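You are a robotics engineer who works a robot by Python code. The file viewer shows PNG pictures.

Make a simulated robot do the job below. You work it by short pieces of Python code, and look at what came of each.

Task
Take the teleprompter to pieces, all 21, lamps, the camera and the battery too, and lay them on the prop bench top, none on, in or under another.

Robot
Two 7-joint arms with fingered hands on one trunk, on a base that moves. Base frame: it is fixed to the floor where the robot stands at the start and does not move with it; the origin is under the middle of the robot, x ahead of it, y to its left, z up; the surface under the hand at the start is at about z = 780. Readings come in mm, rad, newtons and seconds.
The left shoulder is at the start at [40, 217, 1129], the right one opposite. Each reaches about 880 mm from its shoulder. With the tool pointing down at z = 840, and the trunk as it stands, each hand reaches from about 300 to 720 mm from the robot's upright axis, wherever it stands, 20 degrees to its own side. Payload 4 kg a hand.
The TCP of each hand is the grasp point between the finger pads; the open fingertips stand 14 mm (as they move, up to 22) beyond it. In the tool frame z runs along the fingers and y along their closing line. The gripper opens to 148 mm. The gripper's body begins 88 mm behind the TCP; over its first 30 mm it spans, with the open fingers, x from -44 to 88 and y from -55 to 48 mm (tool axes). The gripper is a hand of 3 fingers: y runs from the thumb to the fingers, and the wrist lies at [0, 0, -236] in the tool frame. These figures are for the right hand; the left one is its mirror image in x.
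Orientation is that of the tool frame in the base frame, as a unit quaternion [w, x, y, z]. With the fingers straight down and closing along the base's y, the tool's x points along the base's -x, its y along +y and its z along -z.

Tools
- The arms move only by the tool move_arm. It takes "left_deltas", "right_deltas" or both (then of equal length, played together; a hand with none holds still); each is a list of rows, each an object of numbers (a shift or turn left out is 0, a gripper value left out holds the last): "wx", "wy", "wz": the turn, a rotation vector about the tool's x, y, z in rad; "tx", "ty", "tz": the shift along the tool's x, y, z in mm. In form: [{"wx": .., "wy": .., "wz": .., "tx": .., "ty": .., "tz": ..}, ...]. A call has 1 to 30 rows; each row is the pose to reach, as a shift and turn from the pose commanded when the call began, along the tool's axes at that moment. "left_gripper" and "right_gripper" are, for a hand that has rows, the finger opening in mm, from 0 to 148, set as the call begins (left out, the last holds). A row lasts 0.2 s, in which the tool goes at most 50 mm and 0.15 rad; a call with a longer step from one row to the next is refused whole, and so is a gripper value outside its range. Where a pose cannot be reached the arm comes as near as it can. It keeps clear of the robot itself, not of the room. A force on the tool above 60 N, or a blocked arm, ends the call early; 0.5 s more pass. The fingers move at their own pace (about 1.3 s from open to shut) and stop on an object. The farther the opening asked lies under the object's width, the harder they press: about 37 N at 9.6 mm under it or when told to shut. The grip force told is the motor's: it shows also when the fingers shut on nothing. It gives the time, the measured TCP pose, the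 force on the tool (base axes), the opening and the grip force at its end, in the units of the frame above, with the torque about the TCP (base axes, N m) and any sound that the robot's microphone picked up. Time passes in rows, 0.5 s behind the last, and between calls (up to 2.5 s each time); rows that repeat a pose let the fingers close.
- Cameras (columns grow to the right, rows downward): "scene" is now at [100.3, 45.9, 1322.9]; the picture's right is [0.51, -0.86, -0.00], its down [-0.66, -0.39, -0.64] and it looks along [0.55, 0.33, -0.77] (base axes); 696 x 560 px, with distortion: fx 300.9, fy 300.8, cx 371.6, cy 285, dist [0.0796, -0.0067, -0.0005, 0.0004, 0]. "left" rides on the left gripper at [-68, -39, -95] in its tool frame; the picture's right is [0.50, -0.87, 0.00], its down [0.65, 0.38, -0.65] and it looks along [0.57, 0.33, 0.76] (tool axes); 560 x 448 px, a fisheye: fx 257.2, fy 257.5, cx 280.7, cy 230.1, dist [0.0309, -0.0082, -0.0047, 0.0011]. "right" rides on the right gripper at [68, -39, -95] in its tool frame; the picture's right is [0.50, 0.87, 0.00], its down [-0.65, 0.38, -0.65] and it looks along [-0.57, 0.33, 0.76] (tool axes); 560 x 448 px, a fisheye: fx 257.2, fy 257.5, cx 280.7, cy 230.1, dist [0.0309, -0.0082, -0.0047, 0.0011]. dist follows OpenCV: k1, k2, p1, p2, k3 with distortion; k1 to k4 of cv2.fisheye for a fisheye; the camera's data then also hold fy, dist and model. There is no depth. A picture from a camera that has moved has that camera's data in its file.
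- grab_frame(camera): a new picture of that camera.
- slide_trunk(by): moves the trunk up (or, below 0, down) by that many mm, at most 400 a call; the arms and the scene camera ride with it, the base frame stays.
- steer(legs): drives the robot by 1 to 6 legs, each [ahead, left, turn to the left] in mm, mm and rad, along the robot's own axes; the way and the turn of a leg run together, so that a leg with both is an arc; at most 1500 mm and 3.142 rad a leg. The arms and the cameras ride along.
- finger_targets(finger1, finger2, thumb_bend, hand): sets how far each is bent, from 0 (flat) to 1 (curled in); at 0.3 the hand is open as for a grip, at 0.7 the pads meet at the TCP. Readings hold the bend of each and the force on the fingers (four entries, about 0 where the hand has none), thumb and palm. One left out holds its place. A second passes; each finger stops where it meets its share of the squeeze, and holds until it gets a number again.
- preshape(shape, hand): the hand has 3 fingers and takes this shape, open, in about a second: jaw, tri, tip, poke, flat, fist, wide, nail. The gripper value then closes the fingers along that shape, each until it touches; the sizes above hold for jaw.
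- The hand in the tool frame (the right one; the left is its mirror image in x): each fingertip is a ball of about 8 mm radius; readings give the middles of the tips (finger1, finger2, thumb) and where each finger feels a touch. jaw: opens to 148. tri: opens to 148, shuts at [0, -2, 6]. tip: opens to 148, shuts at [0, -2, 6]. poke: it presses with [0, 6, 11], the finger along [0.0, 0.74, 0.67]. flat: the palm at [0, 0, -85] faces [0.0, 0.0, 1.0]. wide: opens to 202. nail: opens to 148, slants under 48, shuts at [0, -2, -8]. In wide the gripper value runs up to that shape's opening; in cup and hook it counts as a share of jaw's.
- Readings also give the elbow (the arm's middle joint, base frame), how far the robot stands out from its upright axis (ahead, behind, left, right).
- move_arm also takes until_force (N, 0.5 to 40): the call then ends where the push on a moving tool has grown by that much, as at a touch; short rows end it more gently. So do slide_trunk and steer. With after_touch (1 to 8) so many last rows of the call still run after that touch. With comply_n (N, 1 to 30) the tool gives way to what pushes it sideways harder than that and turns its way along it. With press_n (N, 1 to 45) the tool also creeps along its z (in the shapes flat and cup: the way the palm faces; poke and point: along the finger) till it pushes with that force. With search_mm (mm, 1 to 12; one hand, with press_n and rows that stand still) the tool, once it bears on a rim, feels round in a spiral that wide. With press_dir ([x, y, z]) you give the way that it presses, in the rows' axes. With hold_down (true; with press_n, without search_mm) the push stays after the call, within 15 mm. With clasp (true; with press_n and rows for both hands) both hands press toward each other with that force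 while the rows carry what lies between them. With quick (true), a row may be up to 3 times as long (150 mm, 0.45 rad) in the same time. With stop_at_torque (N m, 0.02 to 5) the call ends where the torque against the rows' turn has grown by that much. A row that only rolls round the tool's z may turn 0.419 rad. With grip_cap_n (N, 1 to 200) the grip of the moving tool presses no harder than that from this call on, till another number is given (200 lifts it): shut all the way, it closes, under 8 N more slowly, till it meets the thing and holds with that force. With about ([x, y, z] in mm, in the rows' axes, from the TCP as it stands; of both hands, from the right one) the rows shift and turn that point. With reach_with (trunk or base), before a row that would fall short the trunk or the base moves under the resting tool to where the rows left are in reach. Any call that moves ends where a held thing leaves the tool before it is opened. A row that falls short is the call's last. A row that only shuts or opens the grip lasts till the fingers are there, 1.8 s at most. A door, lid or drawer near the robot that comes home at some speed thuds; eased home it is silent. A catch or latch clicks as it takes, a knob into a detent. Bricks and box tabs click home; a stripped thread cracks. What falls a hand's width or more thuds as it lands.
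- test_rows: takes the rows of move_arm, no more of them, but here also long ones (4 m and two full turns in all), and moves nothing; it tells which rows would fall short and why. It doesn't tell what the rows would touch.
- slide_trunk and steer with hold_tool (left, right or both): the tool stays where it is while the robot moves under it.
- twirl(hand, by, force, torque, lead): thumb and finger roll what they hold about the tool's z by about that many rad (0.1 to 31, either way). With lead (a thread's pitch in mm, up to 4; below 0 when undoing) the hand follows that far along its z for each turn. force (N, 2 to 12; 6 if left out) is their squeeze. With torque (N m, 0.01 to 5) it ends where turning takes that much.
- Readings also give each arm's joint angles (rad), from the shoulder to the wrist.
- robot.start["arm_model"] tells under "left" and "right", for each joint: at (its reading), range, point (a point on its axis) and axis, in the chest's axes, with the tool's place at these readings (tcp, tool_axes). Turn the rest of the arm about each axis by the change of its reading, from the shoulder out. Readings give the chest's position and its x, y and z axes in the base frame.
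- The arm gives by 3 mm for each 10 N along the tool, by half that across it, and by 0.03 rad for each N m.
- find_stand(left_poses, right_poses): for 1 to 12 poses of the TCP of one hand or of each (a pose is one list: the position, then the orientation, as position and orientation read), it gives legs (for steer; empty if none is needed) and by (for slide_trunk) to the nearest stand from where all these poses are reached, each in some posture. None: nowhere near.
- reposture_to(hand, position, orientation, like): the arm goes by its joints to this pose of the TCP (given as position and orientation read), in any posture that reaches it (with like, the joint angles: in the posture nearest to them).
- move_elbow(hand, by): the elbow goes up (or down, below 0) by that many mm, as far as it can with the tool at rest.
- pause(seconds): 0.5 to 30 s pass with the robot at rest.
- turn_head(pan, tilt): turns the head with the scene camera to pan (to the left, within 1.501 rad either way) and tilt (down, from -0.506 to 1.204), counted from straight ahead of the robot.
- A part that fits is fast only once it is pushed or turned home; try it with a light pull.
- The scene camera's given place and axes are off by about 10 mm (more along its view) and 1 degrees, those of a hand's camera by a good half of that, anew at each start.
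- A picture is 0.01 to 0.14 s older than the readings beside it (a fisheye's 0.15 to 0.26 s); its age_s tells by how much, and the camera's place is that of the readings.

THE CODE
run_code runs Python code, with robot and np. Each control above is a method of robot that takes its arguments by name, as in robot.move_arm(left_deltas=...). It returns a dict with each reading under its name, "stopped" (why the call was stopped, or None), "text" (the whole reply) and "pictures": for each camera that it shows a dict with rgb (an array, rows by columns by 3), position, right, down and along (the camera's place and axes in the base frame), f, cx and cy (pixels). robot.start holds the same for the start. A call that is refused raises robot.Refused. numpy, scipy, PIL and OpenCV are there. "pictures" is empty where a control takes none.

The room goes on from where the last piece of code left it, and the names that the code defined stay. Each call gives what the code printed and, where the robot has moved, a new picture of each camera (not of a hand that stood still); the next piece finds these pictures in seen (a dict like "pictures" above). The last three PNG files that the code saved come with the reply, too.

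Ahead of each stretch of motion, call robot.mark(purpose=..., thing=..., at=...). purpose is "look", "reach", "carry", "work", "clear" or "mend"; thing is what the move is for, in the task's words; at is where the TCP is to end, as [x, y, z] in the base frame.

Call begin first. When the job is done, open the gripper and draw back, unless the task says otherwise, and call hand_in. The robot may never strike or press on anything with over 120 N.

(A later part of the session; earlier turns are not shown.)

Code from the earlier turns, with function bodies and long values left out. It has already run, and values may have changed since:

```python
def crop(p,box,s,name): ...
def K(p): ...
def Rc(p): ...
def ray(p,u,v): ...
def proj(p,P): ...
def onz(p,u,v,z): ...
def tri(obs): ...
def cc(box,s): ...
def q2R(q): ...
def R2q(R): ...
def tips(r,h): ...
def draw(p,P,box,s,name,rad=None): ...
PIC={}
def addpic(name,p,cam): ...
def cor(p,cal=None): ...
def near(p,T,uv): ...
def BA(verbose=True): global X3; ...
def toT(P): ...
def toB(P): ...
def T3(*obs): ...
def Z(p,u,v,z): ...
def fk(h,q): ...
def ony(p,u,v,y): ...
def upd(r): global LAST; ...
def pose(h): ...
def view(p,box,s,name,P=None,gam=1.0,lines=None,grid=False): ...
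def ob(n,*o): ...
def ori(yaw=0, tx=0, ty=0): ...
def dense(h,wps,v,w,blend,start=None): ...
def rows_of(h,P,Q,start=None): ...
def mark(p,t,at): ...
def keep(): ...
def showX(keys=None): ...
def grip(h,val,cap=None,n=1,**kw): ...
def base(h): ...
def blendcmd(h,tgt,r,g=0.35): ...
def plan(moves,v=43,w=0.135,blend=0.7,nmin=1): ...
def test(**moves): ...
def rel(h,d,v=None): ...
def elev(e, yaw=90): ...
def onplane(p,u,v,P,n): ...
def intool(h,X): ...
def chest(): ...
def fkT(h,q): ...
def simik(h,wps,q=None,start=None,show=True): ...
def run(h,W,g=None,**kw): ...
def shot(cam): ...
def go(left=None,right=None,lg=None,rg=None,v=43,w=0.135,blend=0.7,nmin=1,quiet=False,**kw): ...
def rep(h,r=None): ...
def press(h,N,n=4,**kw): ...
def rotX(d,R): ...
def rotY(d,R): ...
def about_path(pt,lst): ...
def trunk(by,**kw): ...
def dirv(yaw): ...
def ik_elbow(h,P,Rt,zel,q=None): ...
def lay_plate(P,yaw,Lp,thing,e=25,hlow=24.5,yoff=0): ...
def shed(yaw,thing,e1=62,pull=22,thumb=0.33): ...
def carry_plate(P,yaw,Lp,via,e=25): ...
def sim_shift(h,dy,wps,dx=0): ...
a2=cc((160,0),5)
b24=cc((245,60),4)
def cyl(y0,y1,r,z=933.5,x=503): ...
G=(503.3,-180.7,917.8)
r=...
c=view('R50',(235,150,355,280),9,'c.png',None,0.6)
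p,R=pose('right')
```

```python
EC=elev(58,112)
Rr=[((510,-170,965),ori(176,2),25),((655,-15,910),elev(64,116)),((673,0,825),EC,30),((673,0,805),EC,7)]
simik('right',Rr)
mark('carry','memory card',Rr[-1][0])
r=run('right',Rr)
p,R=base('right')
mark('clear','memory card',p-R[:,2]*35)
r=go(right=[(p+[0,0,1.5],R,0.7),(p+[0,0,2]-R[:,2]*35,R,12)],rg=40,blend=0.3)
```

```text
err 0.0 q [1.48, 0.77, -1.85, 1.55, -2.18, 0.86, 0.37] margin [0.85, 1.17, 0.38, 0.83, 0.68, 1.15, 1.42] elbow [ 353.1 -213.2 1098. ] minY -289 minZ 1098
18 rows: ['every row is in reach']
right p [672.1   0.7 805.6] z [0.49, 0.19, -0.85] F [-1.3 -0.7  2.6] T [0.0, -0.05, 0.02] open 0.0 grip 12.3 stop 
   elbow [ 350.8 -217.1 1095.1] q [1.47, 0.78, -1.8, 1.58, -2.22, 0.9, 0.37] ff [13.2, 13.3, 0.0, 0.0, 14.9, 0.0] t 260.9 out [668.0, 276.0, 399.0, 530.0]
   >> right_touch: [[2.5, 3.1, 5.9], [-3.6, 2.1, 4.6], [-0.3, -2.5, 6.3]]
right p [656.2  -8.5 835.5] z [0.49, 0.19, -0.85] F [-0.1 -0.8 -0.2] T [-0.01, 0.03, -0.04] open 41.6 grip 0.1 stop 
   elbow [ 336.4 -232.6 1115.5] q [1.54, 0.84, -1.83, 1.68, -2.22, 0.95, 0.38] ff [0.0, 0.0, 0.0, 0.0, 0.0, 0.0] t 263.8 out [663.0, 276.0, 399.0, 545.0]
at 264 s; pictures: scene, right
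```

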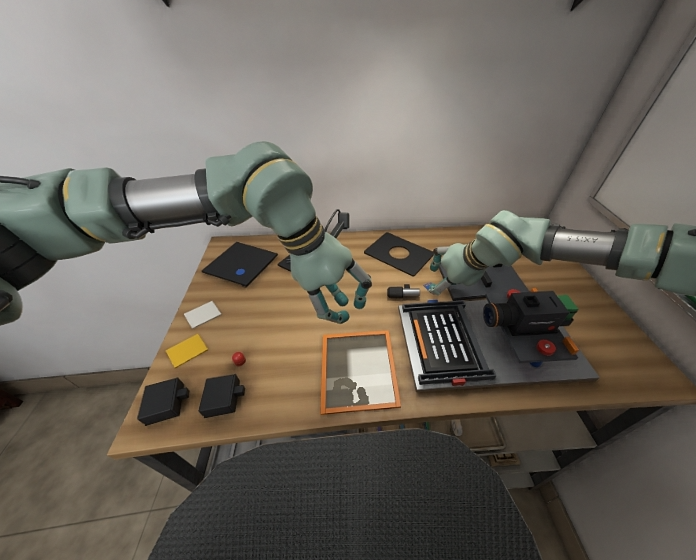

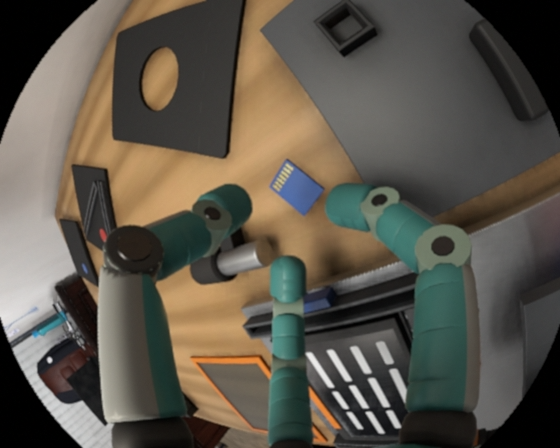

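```python
keep()
old=[(810,187,783),(700.5,61,783),(793,-19,783),(894,98,783)]
view('S50',(345,220,545,320),6,'a.png',old,0.8)
a=view('S51',(345,220,545,320),6,'b.png',old,0.8)
c=view('R51',(60,0,400,300),3,'c.png',old,0.7)
print([Z('R51',*uv,783) for uv in [(227,157),(113,138),(118,35)]])
print([Z('S51',*uv,783) for uv in [(365,254),(388,233),(434,251),(414,276)]])
print([Z('R48',*uv,783) for uv in [(274,119),(142,136),(140,35)]])
```

```text
pics 51 ['scene', 'right', 'left']
[array([723.9,  38.2, 783. ]), array([840.9, 168.5, 783. ]), array([930.8,  86.8, 783. ])]
[array([822.9, 164.6, 783. ]), array([920.7,  82.4, 783. ]), array([819.6, -41.5, 783. ]), array([718.5,  39.4, 783. ])]
[array([700.8,  59.7, 783. ]), array([818.9, 188.9, 783. ]), array([911.7, 107.2, 783. ])]
at 264 s; pictures: a.png, b.png, c.png
```

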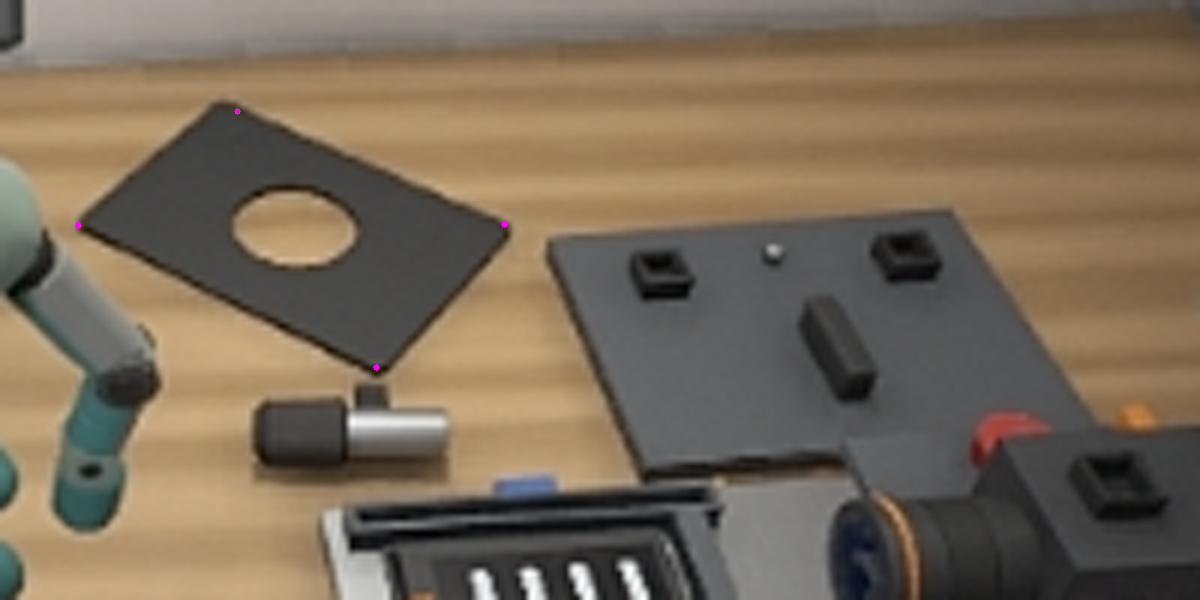

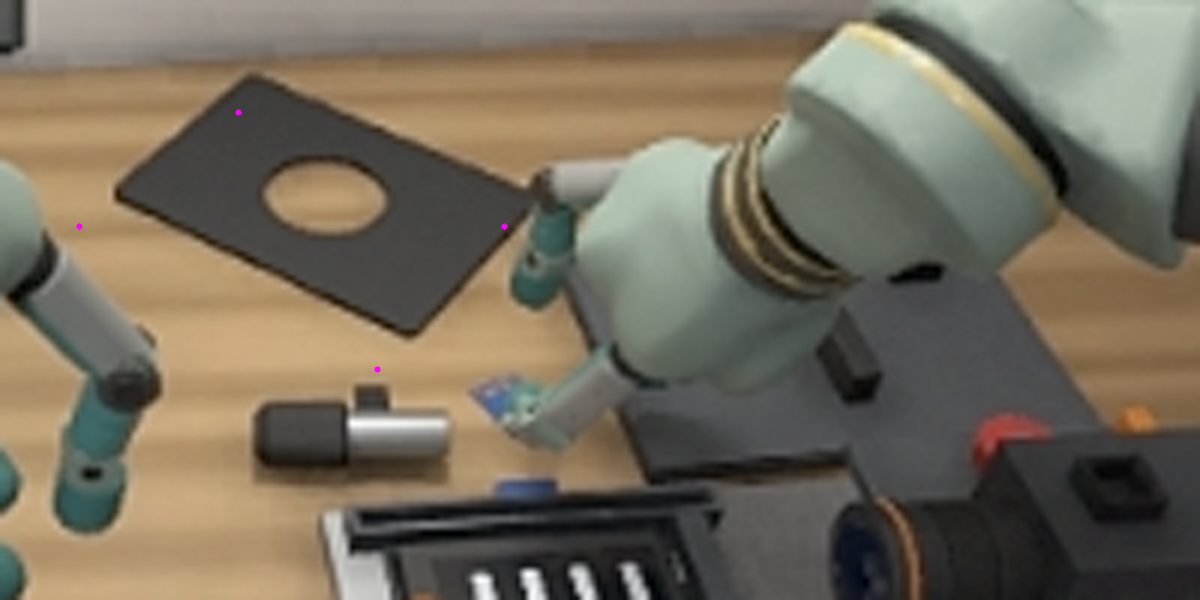

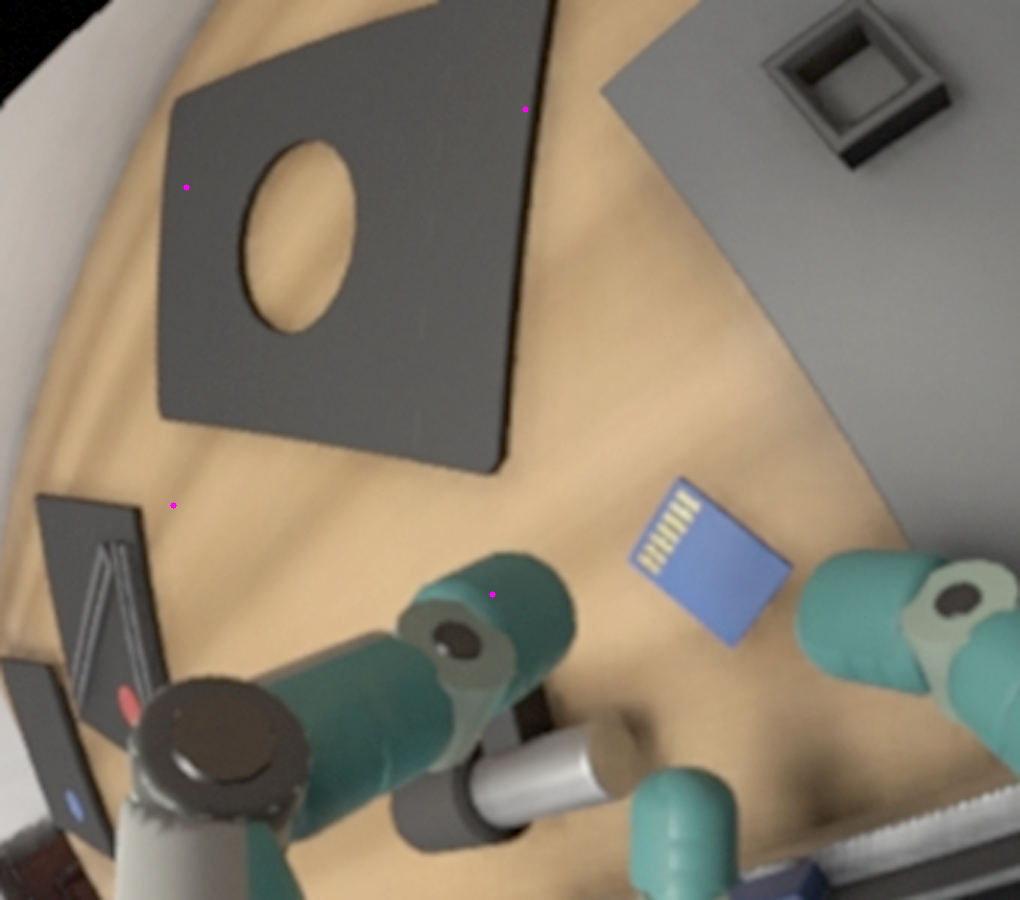

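```python
p,R=base('right')
Rr=[((610,-90,945),ori(70,10)),((506,-220,955),ori(2)),((502.7,-223,925),ori(0),15)]
simik('right',Rr)
mark('reach','battery',(502.7,-223,891))
r=run('right',Rr,g=60)
```

```text
err 0.0 q [1.87, 1.17, -1.89, 1.61, -2.04, 1.84, 1.4] margin [1.04, 1.22, 0.66, 0.83, 0.66, 0.96, 1.61] elbow [ 236.  -305.6 1171.1] minY -306 minZ 1114
20 rows: ['every row is in reach']
right p [ 499.1 -222.   925.2] z [-0.0, 0.0, -1.0] F [ 0.2  0.7 -0.7] T [-0.01, 0.03, 0.0] open 60.5 grip 0.1 stop 
   elbow [ 228.3 -307.1 1169.9] q [1.87, 1.19, -1.88, 1.63, -2.05, 1.85, 1.4] ff [0.0, 0.0, 0.0, 0.0, 0.1, 0.0] t 268.3 out [549.0, 276.0, 398.0, 615.0]
at 268 s; pictures: scene, right
```

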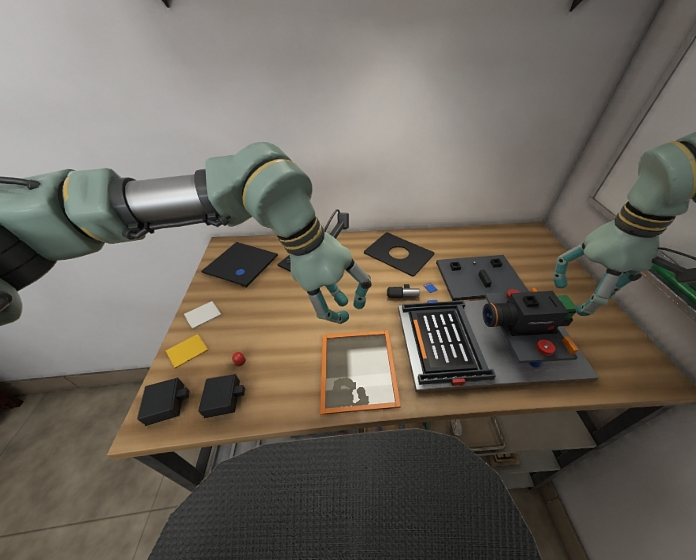

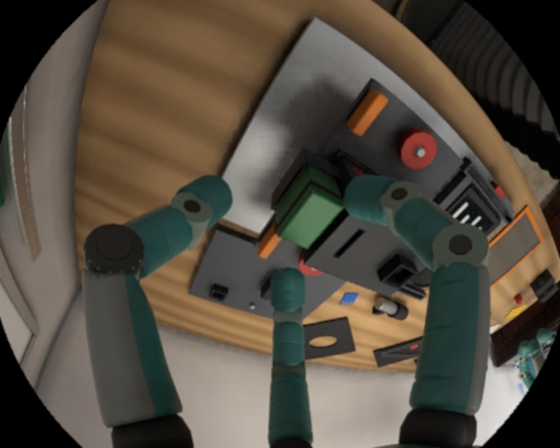

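```python
keep()
c=view('R52',(240,60,460,300),5,'c.png',[(521.8,-218.6,896),(483.7,-218.1,896),(521.3,-196,896),(483.5,-196,896),(473.6,-192,902),(531.4,-192,902),toT(X3['nut near']),toT(X3['orange near'])],0.6)
print(base('right')[0])
print('tray end',T3(('R52',40,256),('R49',553,222)),T3(('R52',40,256),('S51',620,254)))
```

```text
pics 52 ['scene', 'right', 'left']
[ 501.8 -222.8  925. ]
tray end (array([ 613.8, -375.3,  920.6]), [2.4, 2.4]) (array([ 607.2, -370.7,  921.1]), [0.5, 0.5])
at 268 s; pictures: c.png
```

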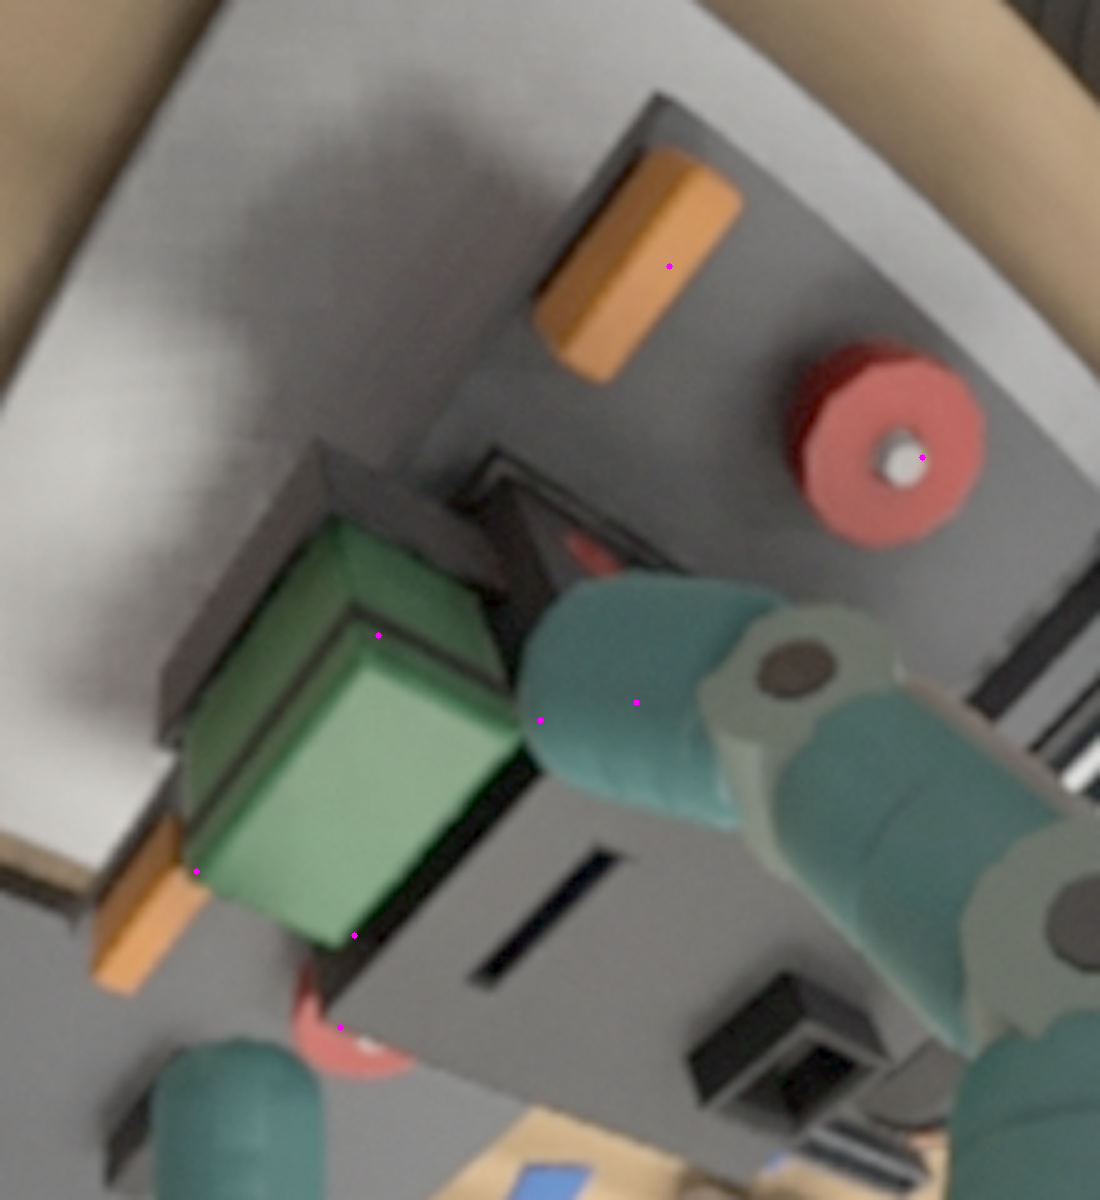

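```python
c49=cc((150,20),5)
print(T3(('R52',*c(372,668)),('R2',*a2(1082,347)),('R24',*b24(710,440)),('R49',*c49(843,1072))))
print(T3(('R52',*c(338,950)),('R49',*c49(878,800)),('R2',*a2(775,318))))
print(T3(('R52',*c(328,1012)),('R49',*c49(905,728))))
G=(504,-223.3,893)
r=go(right=[((504,-223.3,917),ori(0),6),(G,ori(0),6)],blend=0.4,until_force=4)
if not r['stopped']: r=grip('right',0,cap=15,n=6)
```

```text
(array([ 485.3, -217.7,  897.6]), [1.3, 1.8, 1.6, 0.7])
(array([ 522.5, -196.4,  897.9]), [1.2, 0.1, 1.2])
(array([ 532.2, -193.1,  899.2]), [0.0, 0.0])
right p [ 504.1 -224.3  892.6] z [-0.0, 0.0, -1.0] F [-0.3  0.3  0.1] T [-0.01, 0.0, 0.02] open 60.5 grip 0.1 stop 
   elbow [ 236.2 -304.5 1158. ] q [1.78, 1.18, -1.87, 1.61, -2.04, 1.76, 1.44] ff [0.0, 0.1, 0.0, 0.0, 0.0, 0.0] t 270.2 out [549.0, 276.0, 398.0, 614.0]
right p [ 504.7 -223.1  891.3] z [-0.0, 0.0, -1.0] F [ 0.2  0.9 -0. ] T [0.01, 0.01, -0.02] open 19.4 grip 15.3 stop 
   elbow [ 236.7 -304.8 1157.5] q [1.78, 1.18, -1.87, 1.61, -2.04, 1.76, 1.44] ff [11.7, 12.3, 0.0, 0.0, 6.7, 0.0] t 274.8 out [549.0, 276.0, 399.0, 614.0]
   >> right_touch: [[19.7, 12.6, 4.6], [-18.9, 12.5, 5.8], [-0.1, 6.2, 1.9]]
   tips [[25.8, 12.6, 5.4], [-23.6, 13.1, 5.2], [-0.4, 0.1, 2.0]]
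at 275 s; pictures: scene, right
```

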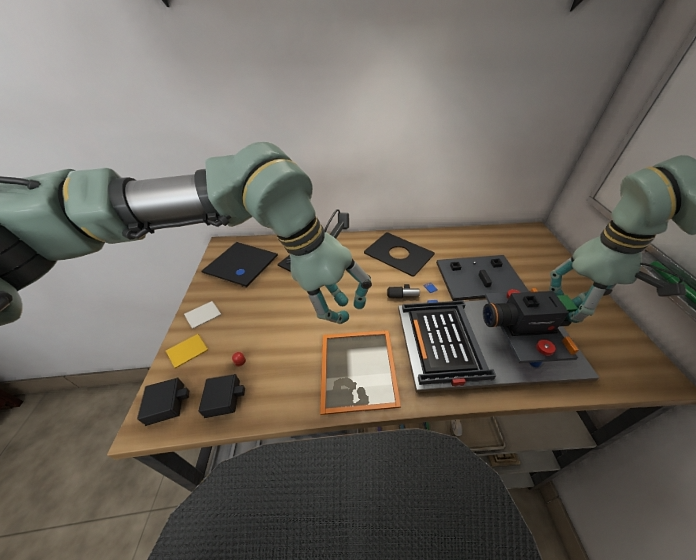

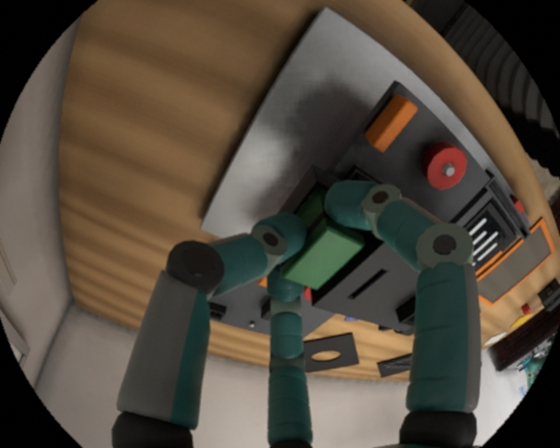

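```python
keep()
mark('work','battery',(504,-223,925))
r=go(right=[rel('right',(0,0,8),2),rel('right',(0,0,32),5)],blend=0.3,until_force=10)
```

```text
pics 53 ['scene', 'right', 'left']
right p [ 506.  -224.   924.7] z [-0.0, 0.0, -1.0] F [-0.4  0.4 -0.6] T [-0.01, 0.03, 0.0] open 19.4 grip 14.8 stop 
   elbow [ 235.6 -303.3 1171. ] q [1.86, 1.18, -1.87, 1.61, -2.05, 1.85, 1.39] ff [12.7, 13.0, 0.0, 0.0, 6.9, 0.0] t 277.4 out [549.0, 276.0, 398.0, 613.0]
   >> right_touch: [[19.9, 12.8, 5.5], [-18.0, 12.2, 5.4], [-0.1, 6.3, 1.9]]
   >> heard: pop
at 277 s; pictures: scene, right
```

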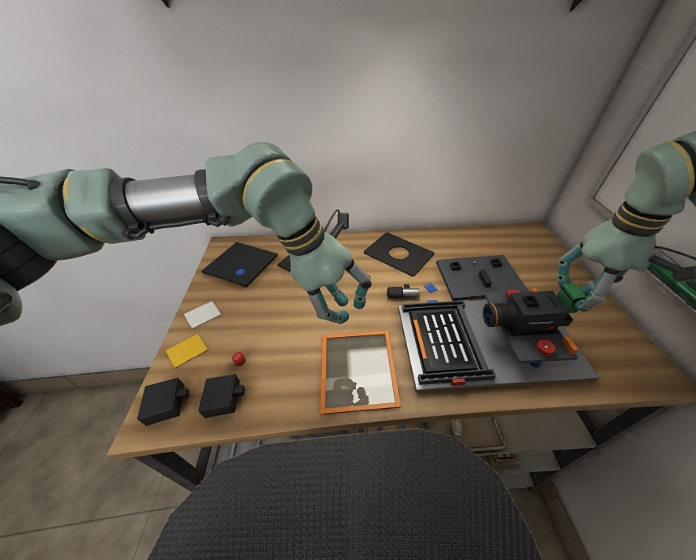

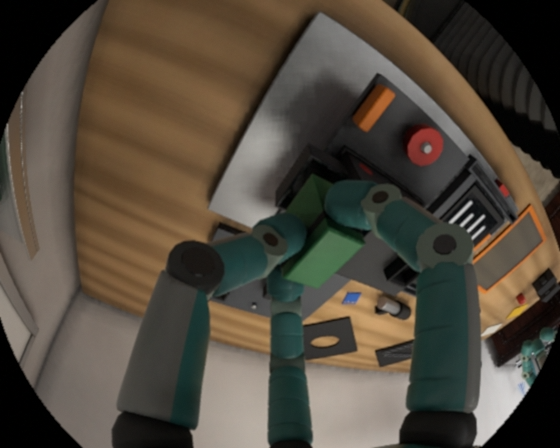

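```python
keep()
p,R=pose('right'); print(intool('right',onplane('R54',312,175,p+R[:,1]*6,R[:,1])))
RB=ori(-60)
Rr=[((510,-232,940),ori(-8),20),((562,-298,915),RB),((568,-302,842),RB,25)]
simik('right',Rr)
mark('carry','battery',(568,-302,820))
r=run('right',Rr)
r=go(right=[((568,-302,830),RB,6),((568,-302,808),RB,2.5)],blend=0.3,until_force=2.5)
```

```text
pics 54 ['scene', 'right', 'left']
[18.   6.  42.5]
err 0.0 q [1.55, 1.0, -1.75, 1.02, -1.99, 1.68, 2.12] margin [1.11, 1.4, 0.7, 0.92, 0.8, 0.97, 0.88] elbow [ 293.5 -274.5 1121.8] minY -307 minZ 1122
13 rows: ['every row is in reach']
right p [ 569.9 -302.   840.2] z [0.0, -0.0, -1.0] F [ 1.5 -0.1 -0.2] T [-0.05, 0.02, -0.01] open 19.2 grip 15.0 stop 
   elbow [ 286.9 -274.6 1124.6] q [1.59, 1.02, -1.79, 1.04, -1.96, 1.67, 2.13] ff [13.0, 13.4, 0.0, 0.0, 5.2, 0.0] t 280.5 out [600.0, 276.0, 398.0, 598.0]
   >> right_touch: [[20.4, 13.2, 5.3], [-18.2, 12.1, 4.9], [-0.1, 5.8, 1.2]]
right p [ 568.4 -303.1  817.4] z [0.01, 0.0, -1.0] F [-0.3 -0.   0.4] T [-0.0, 0.02, 0.0] open 20.2 grip 15.4 stop stopped in row 10 (right hand): the force on the tool changed by as much as was asked; the commanded pose now 
   elbow [ 288.4 -273.4 1114.1] q [1.53, 1.01, -1.77, 1.03, -1.95, 1.61, 2.14] ff [14.8, 14.9, 0.1, 0.0, 4.9, 0.1] t 283.0 out [599.0, 276.0, 398.0, 599.0]
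   >> right_touch: [[20.2, 13.1, 4.9], [-18.0, 11.8, 4.6], [-0.2, 6.0, 2.4]]
at 283 s; pictures: scene, right
```

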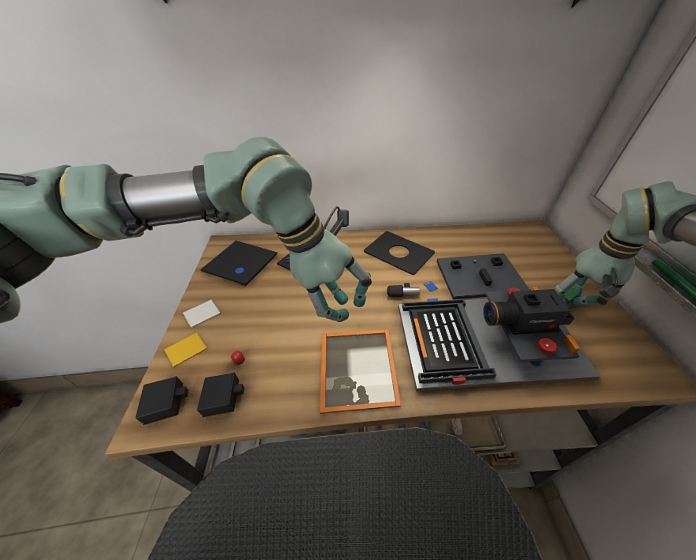

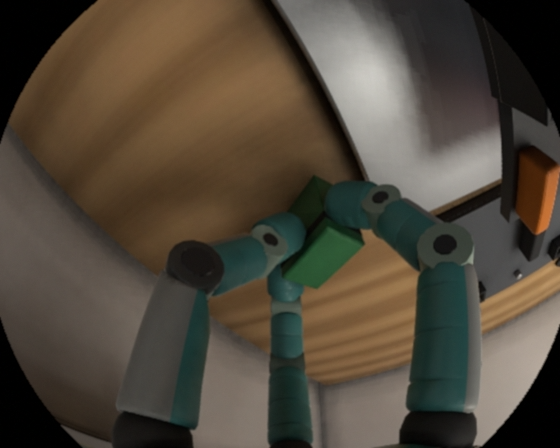

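```python
keep()
p,R=base('right')
mark('clear','battery',p+[0,0,45])
r=go(right=[(p+[0,0,0.5],R,0.25),(p+[0,0,45],R,15)],rg=62,blend=0.3,quiet=True)
Rr=[((555,-275,935),ori(-45)),((505,-162,950),ori(0)),((504,-158,925),ori(0),15)]
L=[((440,520,1000),ori(0,10))]
simik('right',Rr);simik('left',L); r=test(left=L,right=Rr)
mark('reach','camera',(503,-158,890))
r=go(left=L,right=Rr,rg=90)
```

```text
pics 55 ['scene', 'right', 'left']
err 0.0 q [1.86, 1.09, -1.87, 1.73, -2.03, 1.83, 1.6] margin [1.06, 1.41, 0.69, 0.78, 0.82, 0.96, 0.91] elbow [ 259.6 -292.8 1172.3] minY -293 minZ 1132
err 0.0 q [1.9, 1.11, -1.64, 2.04, -1.84, 1.9, -1.23] margin [1.06, 0.83, 0.92, 0.45, 0.97, 0.96, 1.77] elbow [ 255.5  766.1 1188.1] minY 576 minZ 1150
12 rows: ['every row is in reach']
left p [437.4 522.  999.4] z [0.0, -0.18, -0.98] F [ 0.3 -0.6  0.3] T [-0.02, -0.03, 0.01] open 19.2 grip 0.1 stop 
   elbow [ 250.   771.3 1186. ] q [1.9, 1.12, -1.62, 2.07, -1.85, 1.9, -1.22] ff [0.1, 0.1, 0.1, 0.0, 0.0, 0.0] t 289.3 out [545.0, 276.0, 601.0, 603.0]
right p [ 505.  -158.3  925.9] z [0.0, -0.0, -1.0] F [-0.1 -0.8  0.6] T [-0.03, -0.02, -0.01] open 88.8 grip 0.1 stop 
   elbow [ 256.6 -290.9 1171.7] q [1.85, 1.11, -1.84, 1.74, -2.04, 1.85, 1.6] ff [0.0, 0.1, 0.0, 0.0, 0.0, 0.0] t 289.3 out [545.0, 276.0, 601.0, 603.0]
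at 289 s; pictures: scene, right, left
```

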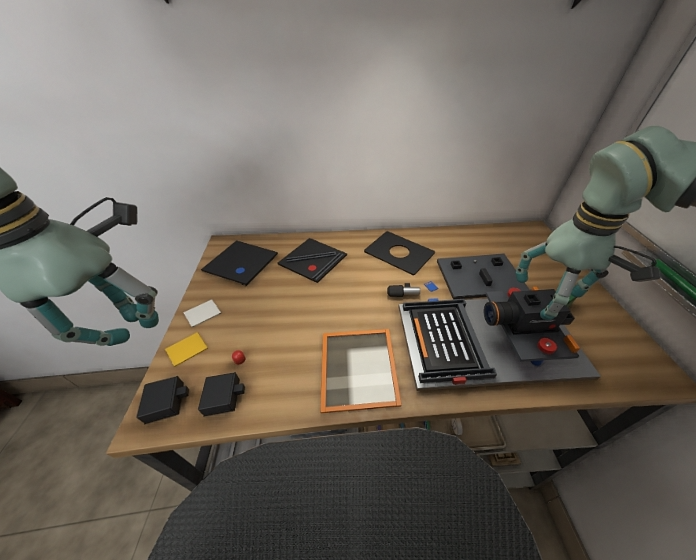

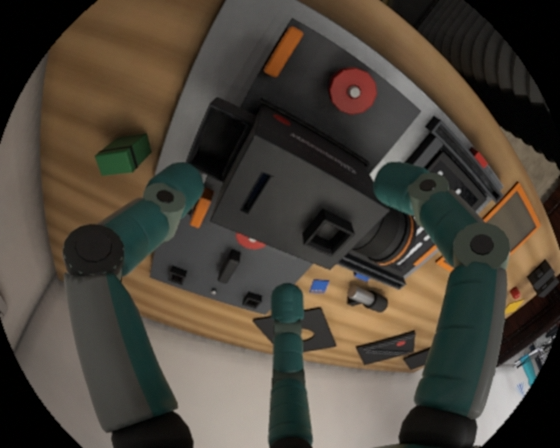

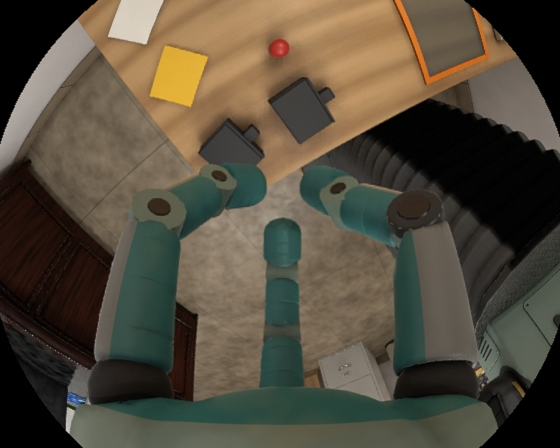

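```python
keep()
r=go(right=[((503.3,-158,892),ori(0),8)],blend=0.4)
r=grip('right',0,cap=24,n=5)
if r['right_gripper_force']>8:
    mark('work','camera',(503,-158,915))
    r=go(right=[rel('right',(0,0,8),2),rel('right',(0,0,22),4)],blend=0.3,until_force=16)
    print(r['right_fingertips'])
```

```text
pics 56 ['scene', 'right', 'left']
right p [ 503.9 -157.5  892.2] z [0.0, 0.0, -1.0] F [ 0.5 -0.1 -1.1] T [-0.01, 0.0, 0.04] open 88.8 grip 0.0 stop 
   elbow [ 256.1 -294.3 1158.7] q [1.78, 1.11, -1.86, 1.75, -2.04, 1.75, 1.65] ff [0.0, 0.0, 0.0, 0.0, 0.0, 0.0] t 290.9 out [545.0, 276.0, 601.0, 604.0]
right p [ 503.4 -159.2  891.3] z [0.0, 0.0, -1.0] F [ 0.1 -0.8  0.1] T [-0.05, 0.03, -0.01] open 62.8 grip 24.0 stop 
   elbow [ 256.1 -294.3 1158.7] q [1.78, 1.11, -1.86, 1.75, -2.04, 1.75, 1.65] ff [18.0, 17.4, 0.1, 0.1, 21.6, 0.1] t 292.9 out [540.0, 276.0, 601.0, 605.0]
   >> right_touch: [[29.2, 19.0, 5.0], [-29.2, 19.4, 4.9], [0.3, -32.9, 4.4]]
   tips [[34.0, 19.4, 5.4], [-34.5, 18.6, 4.9], [0.3, -37.6, 5.0]]
right p [ 503.8 -159.6  891.7] z [-0.0, -0.0, -1.0] F [-0.4 -0.4 -3.5] T [-0.03, 0.05, -0.02] open 62.9 grip 24.5 stop stopped in row 7 (right hand): the force on the tool changed by as much as was asked; the commanded pose now l
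   elbow [ 255.3 -292.5 1158. ] q [1.78, 1.12, -1.86, 1.75, -2.04, 1.75, 1.65] ff [19.0, 18.7, 0.0, 0.0, 20.8, 0.0] t 294.7 out [541.0, 276.0, 601.0, 605.0]
   >> right_touch: [[28.3, 19.2, 5.2], [-29.7, 18.6, 5.1], [0.1, -33.3, 5.0]]
   >> heard: pop
[[34.0, 19.4, 5.4], [-34.5, 18.6, 4.9], [-0.2, -36.8, 4.8]]
at 295 s; pictures: scene, right
```

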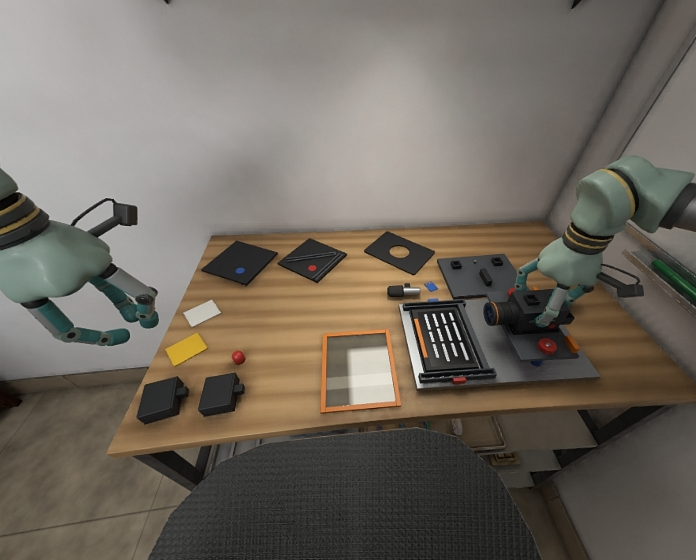

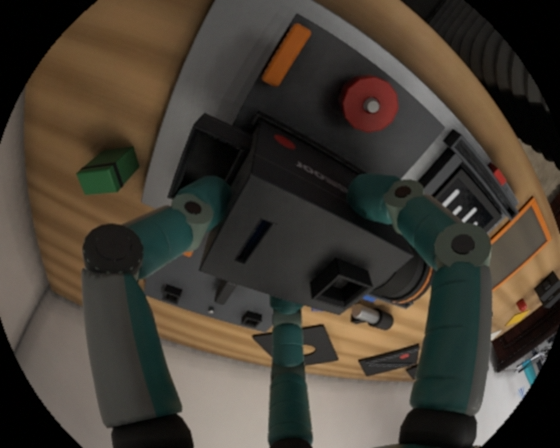

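```python
keep()
r=go(right=[rel('right',(0,0,6),2.5),rel('right',(0,0,24),5)],blend=0.3,until_force=14)
```

```text
pics 57 ['scene', 'right', 'left']
right p [ 503.6 -156.9  914.3] z [-0.0, -0.0, -1.0] F [-0.4 -0.2 -4. ] T [-0.1, -0.01, 0.02] open 62.9 grip 24.4 stop 
   elbow [ 257.3 -293.6 1168.6] q [1.83, 1.11, -1.86, 1.75, -2.04, 1.82, 1.62] ff [19.1, 18.7, 0.1, 0.0, 20.6, 0.1] t 296.5 out [540.0, 276.0, 601.0, 604.0]
   >> right_touch: [[28.8, 19.4, 4.7], [-29.0, 19.2, 5.2], [-0.6, -33.1, 4.6]]
at 297 s; pictures: scene, right
```

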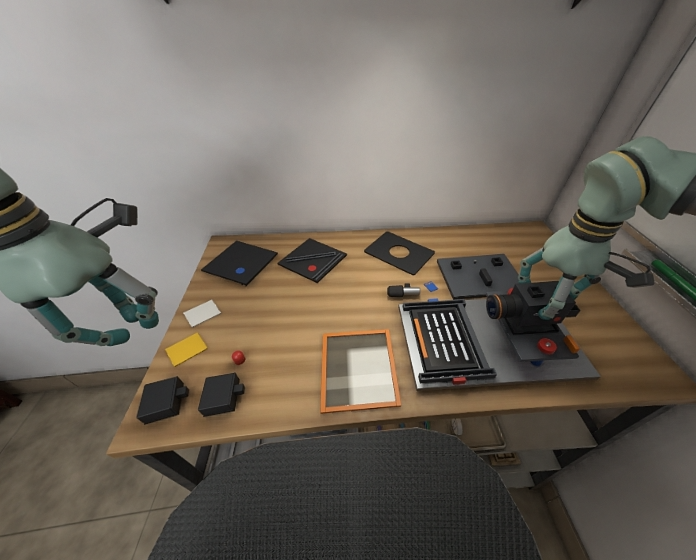

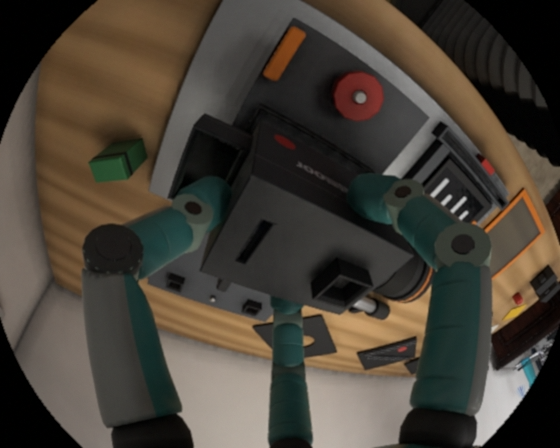

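```python
keep()
Rr=[((503,-120,940),ori(5),25),((485,290,925),ori(85)),((482,338,890),ori(90)),((482,338,852),ori(90),20)]
simik('right',Rr+[((482,338,830),ori(90))])
mark('carry','camera',(482,338,832))
r=run('right',Rr,v=38)
r=go(right=[((482,338,841),ori(90),6),((482,338,820),ori(90),2.5)],blend=0.3,until_force=5)
```

```text
pics 58 ['scene', 'right', 'left']
err 0.0 q [1.6, -0.06, -1.82, 1.47, -1.98, 1.58, 1.05] margin [1.11, 0.34, 0.71, 0.59, 0.83, 1.02, 1.39] elbow [ 437.    70.3 1131.5] minY -293 minZ 1132
18 rows: ['every row is in reach']
right p [482.3 338.2 853.7] z [-0.0, -0.0, -1.0] F [-0.   0.6 -5. ] T [-0.02, -0.1, -0.01] open 62.1 grip 24.3 stop 
   elbow [ 434.5   67.5 1149.6] q [1.65, -0.04, -1.79, 1.51, -1.97, 1.61, 1.05] ff [20.8, 20.7, 0.0, 0.1, 18.7, 0.0] t 301.3 out [522.0, 276.0, 604.0, 276.0]
   >> right_touch: [[28.9, 19.9, 4.8], [-29.6, 20.4, 4.7], [0.2, -31.8, 4.9]]
right p [481.9 337.2 831. ] z [-0.0, -0.0, -1.0] F [ 0.1 -0.1 -2.5] T [0.04, 0.01, -0.01] open 61.5 grip 24.2 stop stopped in row 10 (right hand): the force on the tool changed by as much as was asked; the commanded pose now 
   elbow [ 437.9   67.8 1135. ] q [1.61, -0.05, -1.81, 1.5, -1.99, 1.58, 1.06] ff [21.6, 21.1, 0.0, 0.1, 18.2, 0.0] t 303.9 out [522.0, 276.0, 603.0, 276.0]
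   >> right_touch: [[28.7, 19.8, 4.0], [-29.0, 19.3, 4.6], [0.5, -30.5, 4.7]]
at 304 s; pictures: scene, right
```

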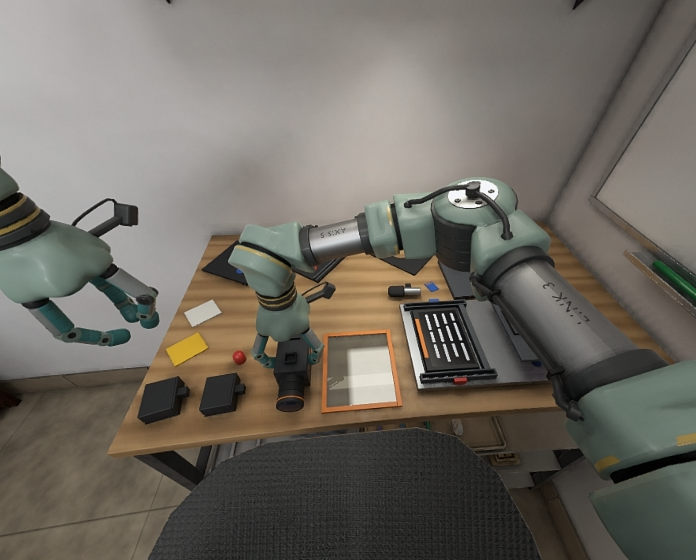

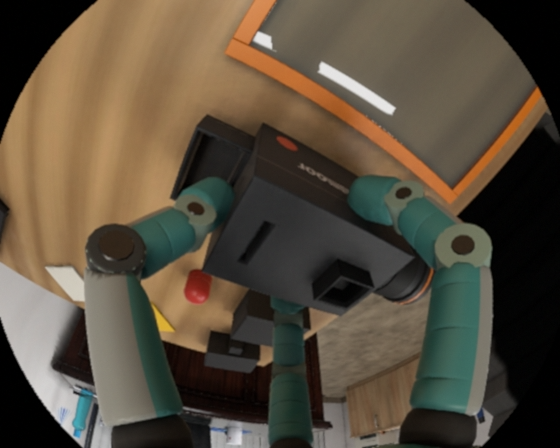

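```python
rep('right'); rep('left')
```

```text
right p [481.9 337.2 831. ] z [-0.0, -0.0, -1.0] F [ 0.1 -0.1 -2.5] T [0.04, 0.01, -0.01] open 61.5 grip 24.2 stop stopped in row 10 (right hand): the force on the tool changed by as much as was asked; the commanded pose now 
   elbow [ 437.9   67.8 1135. ] q [1.61, -0.05, -1.81, 1.5, -1.99, 1.58, 1.06] ff [21.6, 21.1, 0.0, 0.1, 18.2, 0.0] t 303.9 out [522.0, 276.0, 603.0, 276.0]
   >> right_touch: [[28.7, 19.8, 4.0], [-29.0, 19.3, 4.6], [0.5, -30.5, 4.7]]
left p [439.  523.  997.5] z [0.0, -0.18, -0.98] F [-0.3 -0.4  0. ] T [-0.01, -0.03, -0.01] open 19.2 grip 0.1 stop stopped in row 10 (right hand): the force on the tool changed by as much as was asked; the commanded pose now 
   elbow [ 252.2  773.9 1188.2] q [1.89, 1.12, -1.62, 2.07, -1.85, 1.9, -1.21] ff [0.0, 0.0, 0.0, 0.0, 0.0, 0.0] t 303.9 out [522.0, 276.0, 603.0, 276.0]
at 304 s; pictures: none, as the robot has not moved
```

```python
keep()
p,R=base('right'); print(p)
mark('clear','camera',p+[0,0,75])
r=grip('right',92,n=3)
r=run('right',[rel('right',[0,0,75])])
```

```text
pics 59 ['scene', 'right', 'left']
[482. 338. 831.]
right p [479.  338.8 830.8] z [-0.0, -0.0, -1.0] F [ 0.3 -0.3 -0.6] T [0.01, -0.0, 0.03] open 90.6 grip 0.0 stop 
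   elbow [ 437.    67.6 1130. ] q [1.61, -0.05, -1.82, 1.5, -1.99, 1.58, 1.07] ff [0.0, 0.0, 0.0, 0.0, 0.0, 0.0] t 305.4 out [527.0, 276.0, 603.0, 276.0]
   tips [[46.0, 27.0, 5.6], [-46.7, 26.9, 6.3], [0.4, -53.8, 6.3]]
4 rows: ['every row is in reach']
right p [481.6 338.3 905.1] z [-0.0, -0.0, -1.0] F [ 0.1  0.2 -0.2] T [0.03, -0.02, 0.03] open 90.6 grip 0.1 stop 
   elbow [ 431.1   61.8 1184.5] q [1.74, -0.04, -1.75, 1.52, -1.9, 1.68, 1.01] ff [0.1, 0.1, 0.0, 0.0, 0.0, 0.0] t 306.7 out [529.0, 276.0, 603.0, 276.0]
at 307 s; pictures: scene, right
```

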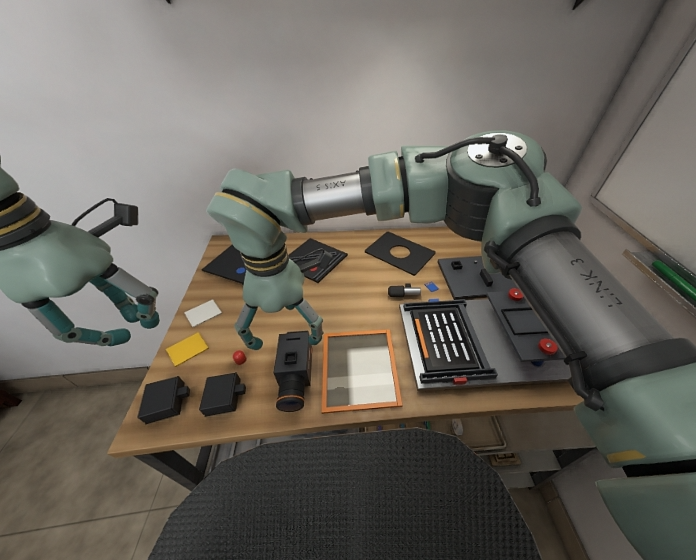

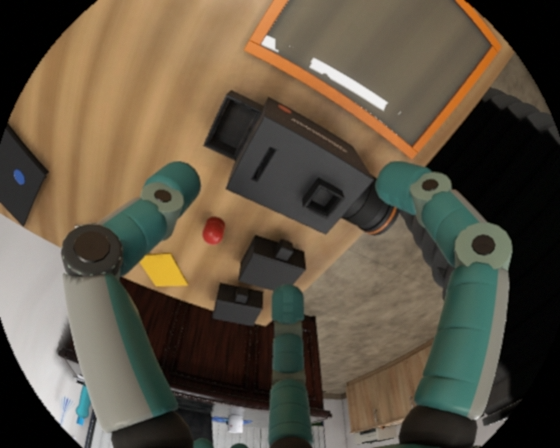

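```python
keep()
m=view('S60',(380,240,600,410),5,'a.png',gam=0.7)
print([k for k in PIC if k[0] in 'RL'][-30:])
for k in list(PIC)[-40:]:
    print(k,toT(PIC[k]['position']),np.round(toT(PIC[k]['along']),2))
```

```text
pics 60 ['scene', 'right', 'left']
['R46', 'L46', 'R47', 'L47', 'R48', 'L48', 'R49', 'L49', 'R50', 'L50', 'R51', 'L51', 'R52', 'L52', 'R53', 'L53', 'R54', 'L54', 'R55', 'L55', 'R56', 'L56', 'R57', 'L57', 'R58', 'L58', 'R59', 'L59', 'R60', 'L60']
L47 [ 557.3  221.7 1050.5] [-0.6  0.1 -0.8]
S48 [ 151.5  229.1 1334.5] [ 0.7 -0.1 -0.7]
R48 [617.9  -3.3 946. ] [ 0.1  0.6 -0.8]
L48 [ 556.9  221.5 1050.8] [-0.6  0.1 -0.8]
S49 [ 151.1  228.1 1332. ] [ 0.7 -0.1 -0.7]
R49 [ 571.2 -142.6 1036.9] [-0.6 -0.3 -0.8]
L49 [ 557.1  220.3 1050.3] [-0.6  0.1 -0.8]
S50 [ 151.   228.1 1332. ] [ 0.7 -0.1 -0.7]
R50 [ 571.1 -142.2 1039.1] [-0.6 -0.3 -0.8]
L50 [ 557.   220.3 1050.2] [-0.6  0.1 -0.8]
S51 [ 151.6  228.8 1332.9] [ 0.7 -0.1 -0.7]
R51 [666.3 -76.3 937.8] [-0.1  0.6 -0.8]
L51 [ 557.1  220.4 1050.2] [-0.6  0.1 -0.8]
S52 [ 151.   227.8 1333.4] [ 0.7 -0.1 -0.7]
R52 [ 434.3 -264.2 1020.1] [ 0.6  0.3 -0.8]
L52 [ 557.1  220.2 1050.2] [-0.6  0.1 -0.8]
S53 [ 151.4  228.2 1333.3] [ 0.7 -0.1 -0.7]
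R53 [ 437.  -262.5  986.5] [ 0.6  0.3 -0.8]
L53 [ 557.1  220.3 1050.2] [-0.6  0.1 -0.8]
S54 [ 151.1  227.7 1333.4] [ 0.7 -0.1 -0.7]
R54 [ 437.6 -263.9 1020.1] [ 0.6  0.3 -0.8]
L54 [ 557.1  220.2 1050.2] [-0.6  0.1 -0.8]
S55 [ 151.6  227.7 1328.3] [ 0.7 -0.1 -0.7]
R55 [ 501.7 -264.4  912.5] [ 0.6 -0.3 -0.8]
L55 [ 557.3  220.  1049.9] [-0.6  0.1 -0.8]
S56 [ 150.2  229.7 1328.4] [ 0.7 -0.1 -0.7]
R56 [ 436.9 -197.6 1019.9] [ 0.6  0.3 -0.8]
L56 [ 504.9  498.3 1097.7] [-0.6  0.2 -0.8]
S57 [ 151.   228.9 1329. ] [ 0.7 -0.1 -0.7]
R57 [ 436.4 -197.7  987.1] [ 0.6  0.3 -0.8]
L57 [ 507.1  499.1 1098.8] [-0.6  0.2 -0.8]
S58 [ 150.7  229.3 1329. ] [ 0.7 -0.1 -0.7]
R58 [ 435.  -196.5 1010.4] [ 0.6  0.3 -0.8]
L58 [ 506.6  499.4 1098.9] [-0.6  0.2 -0.8]
S59 [ 151.4  232.6 1329.3] [ 0.7 -0.1 -0.7]
R59 [521.2 270.3 925.6] [-0.3  0.6 -0.8]
L59 [ 506.4  500.3 1097.1] [-0.6  0.2 -0.8]
S60 [ 151.   232.6 1329.3] [ 0.7 -0.1 -0.7]
R60 [ 521.8  271.7 1001.6] [-0.3  0.6 -0.8]
L60 [ 506.3  500.4 1097.2] [-0.6  0.2 -0.8]
at 307 s; pictures: a.png
```

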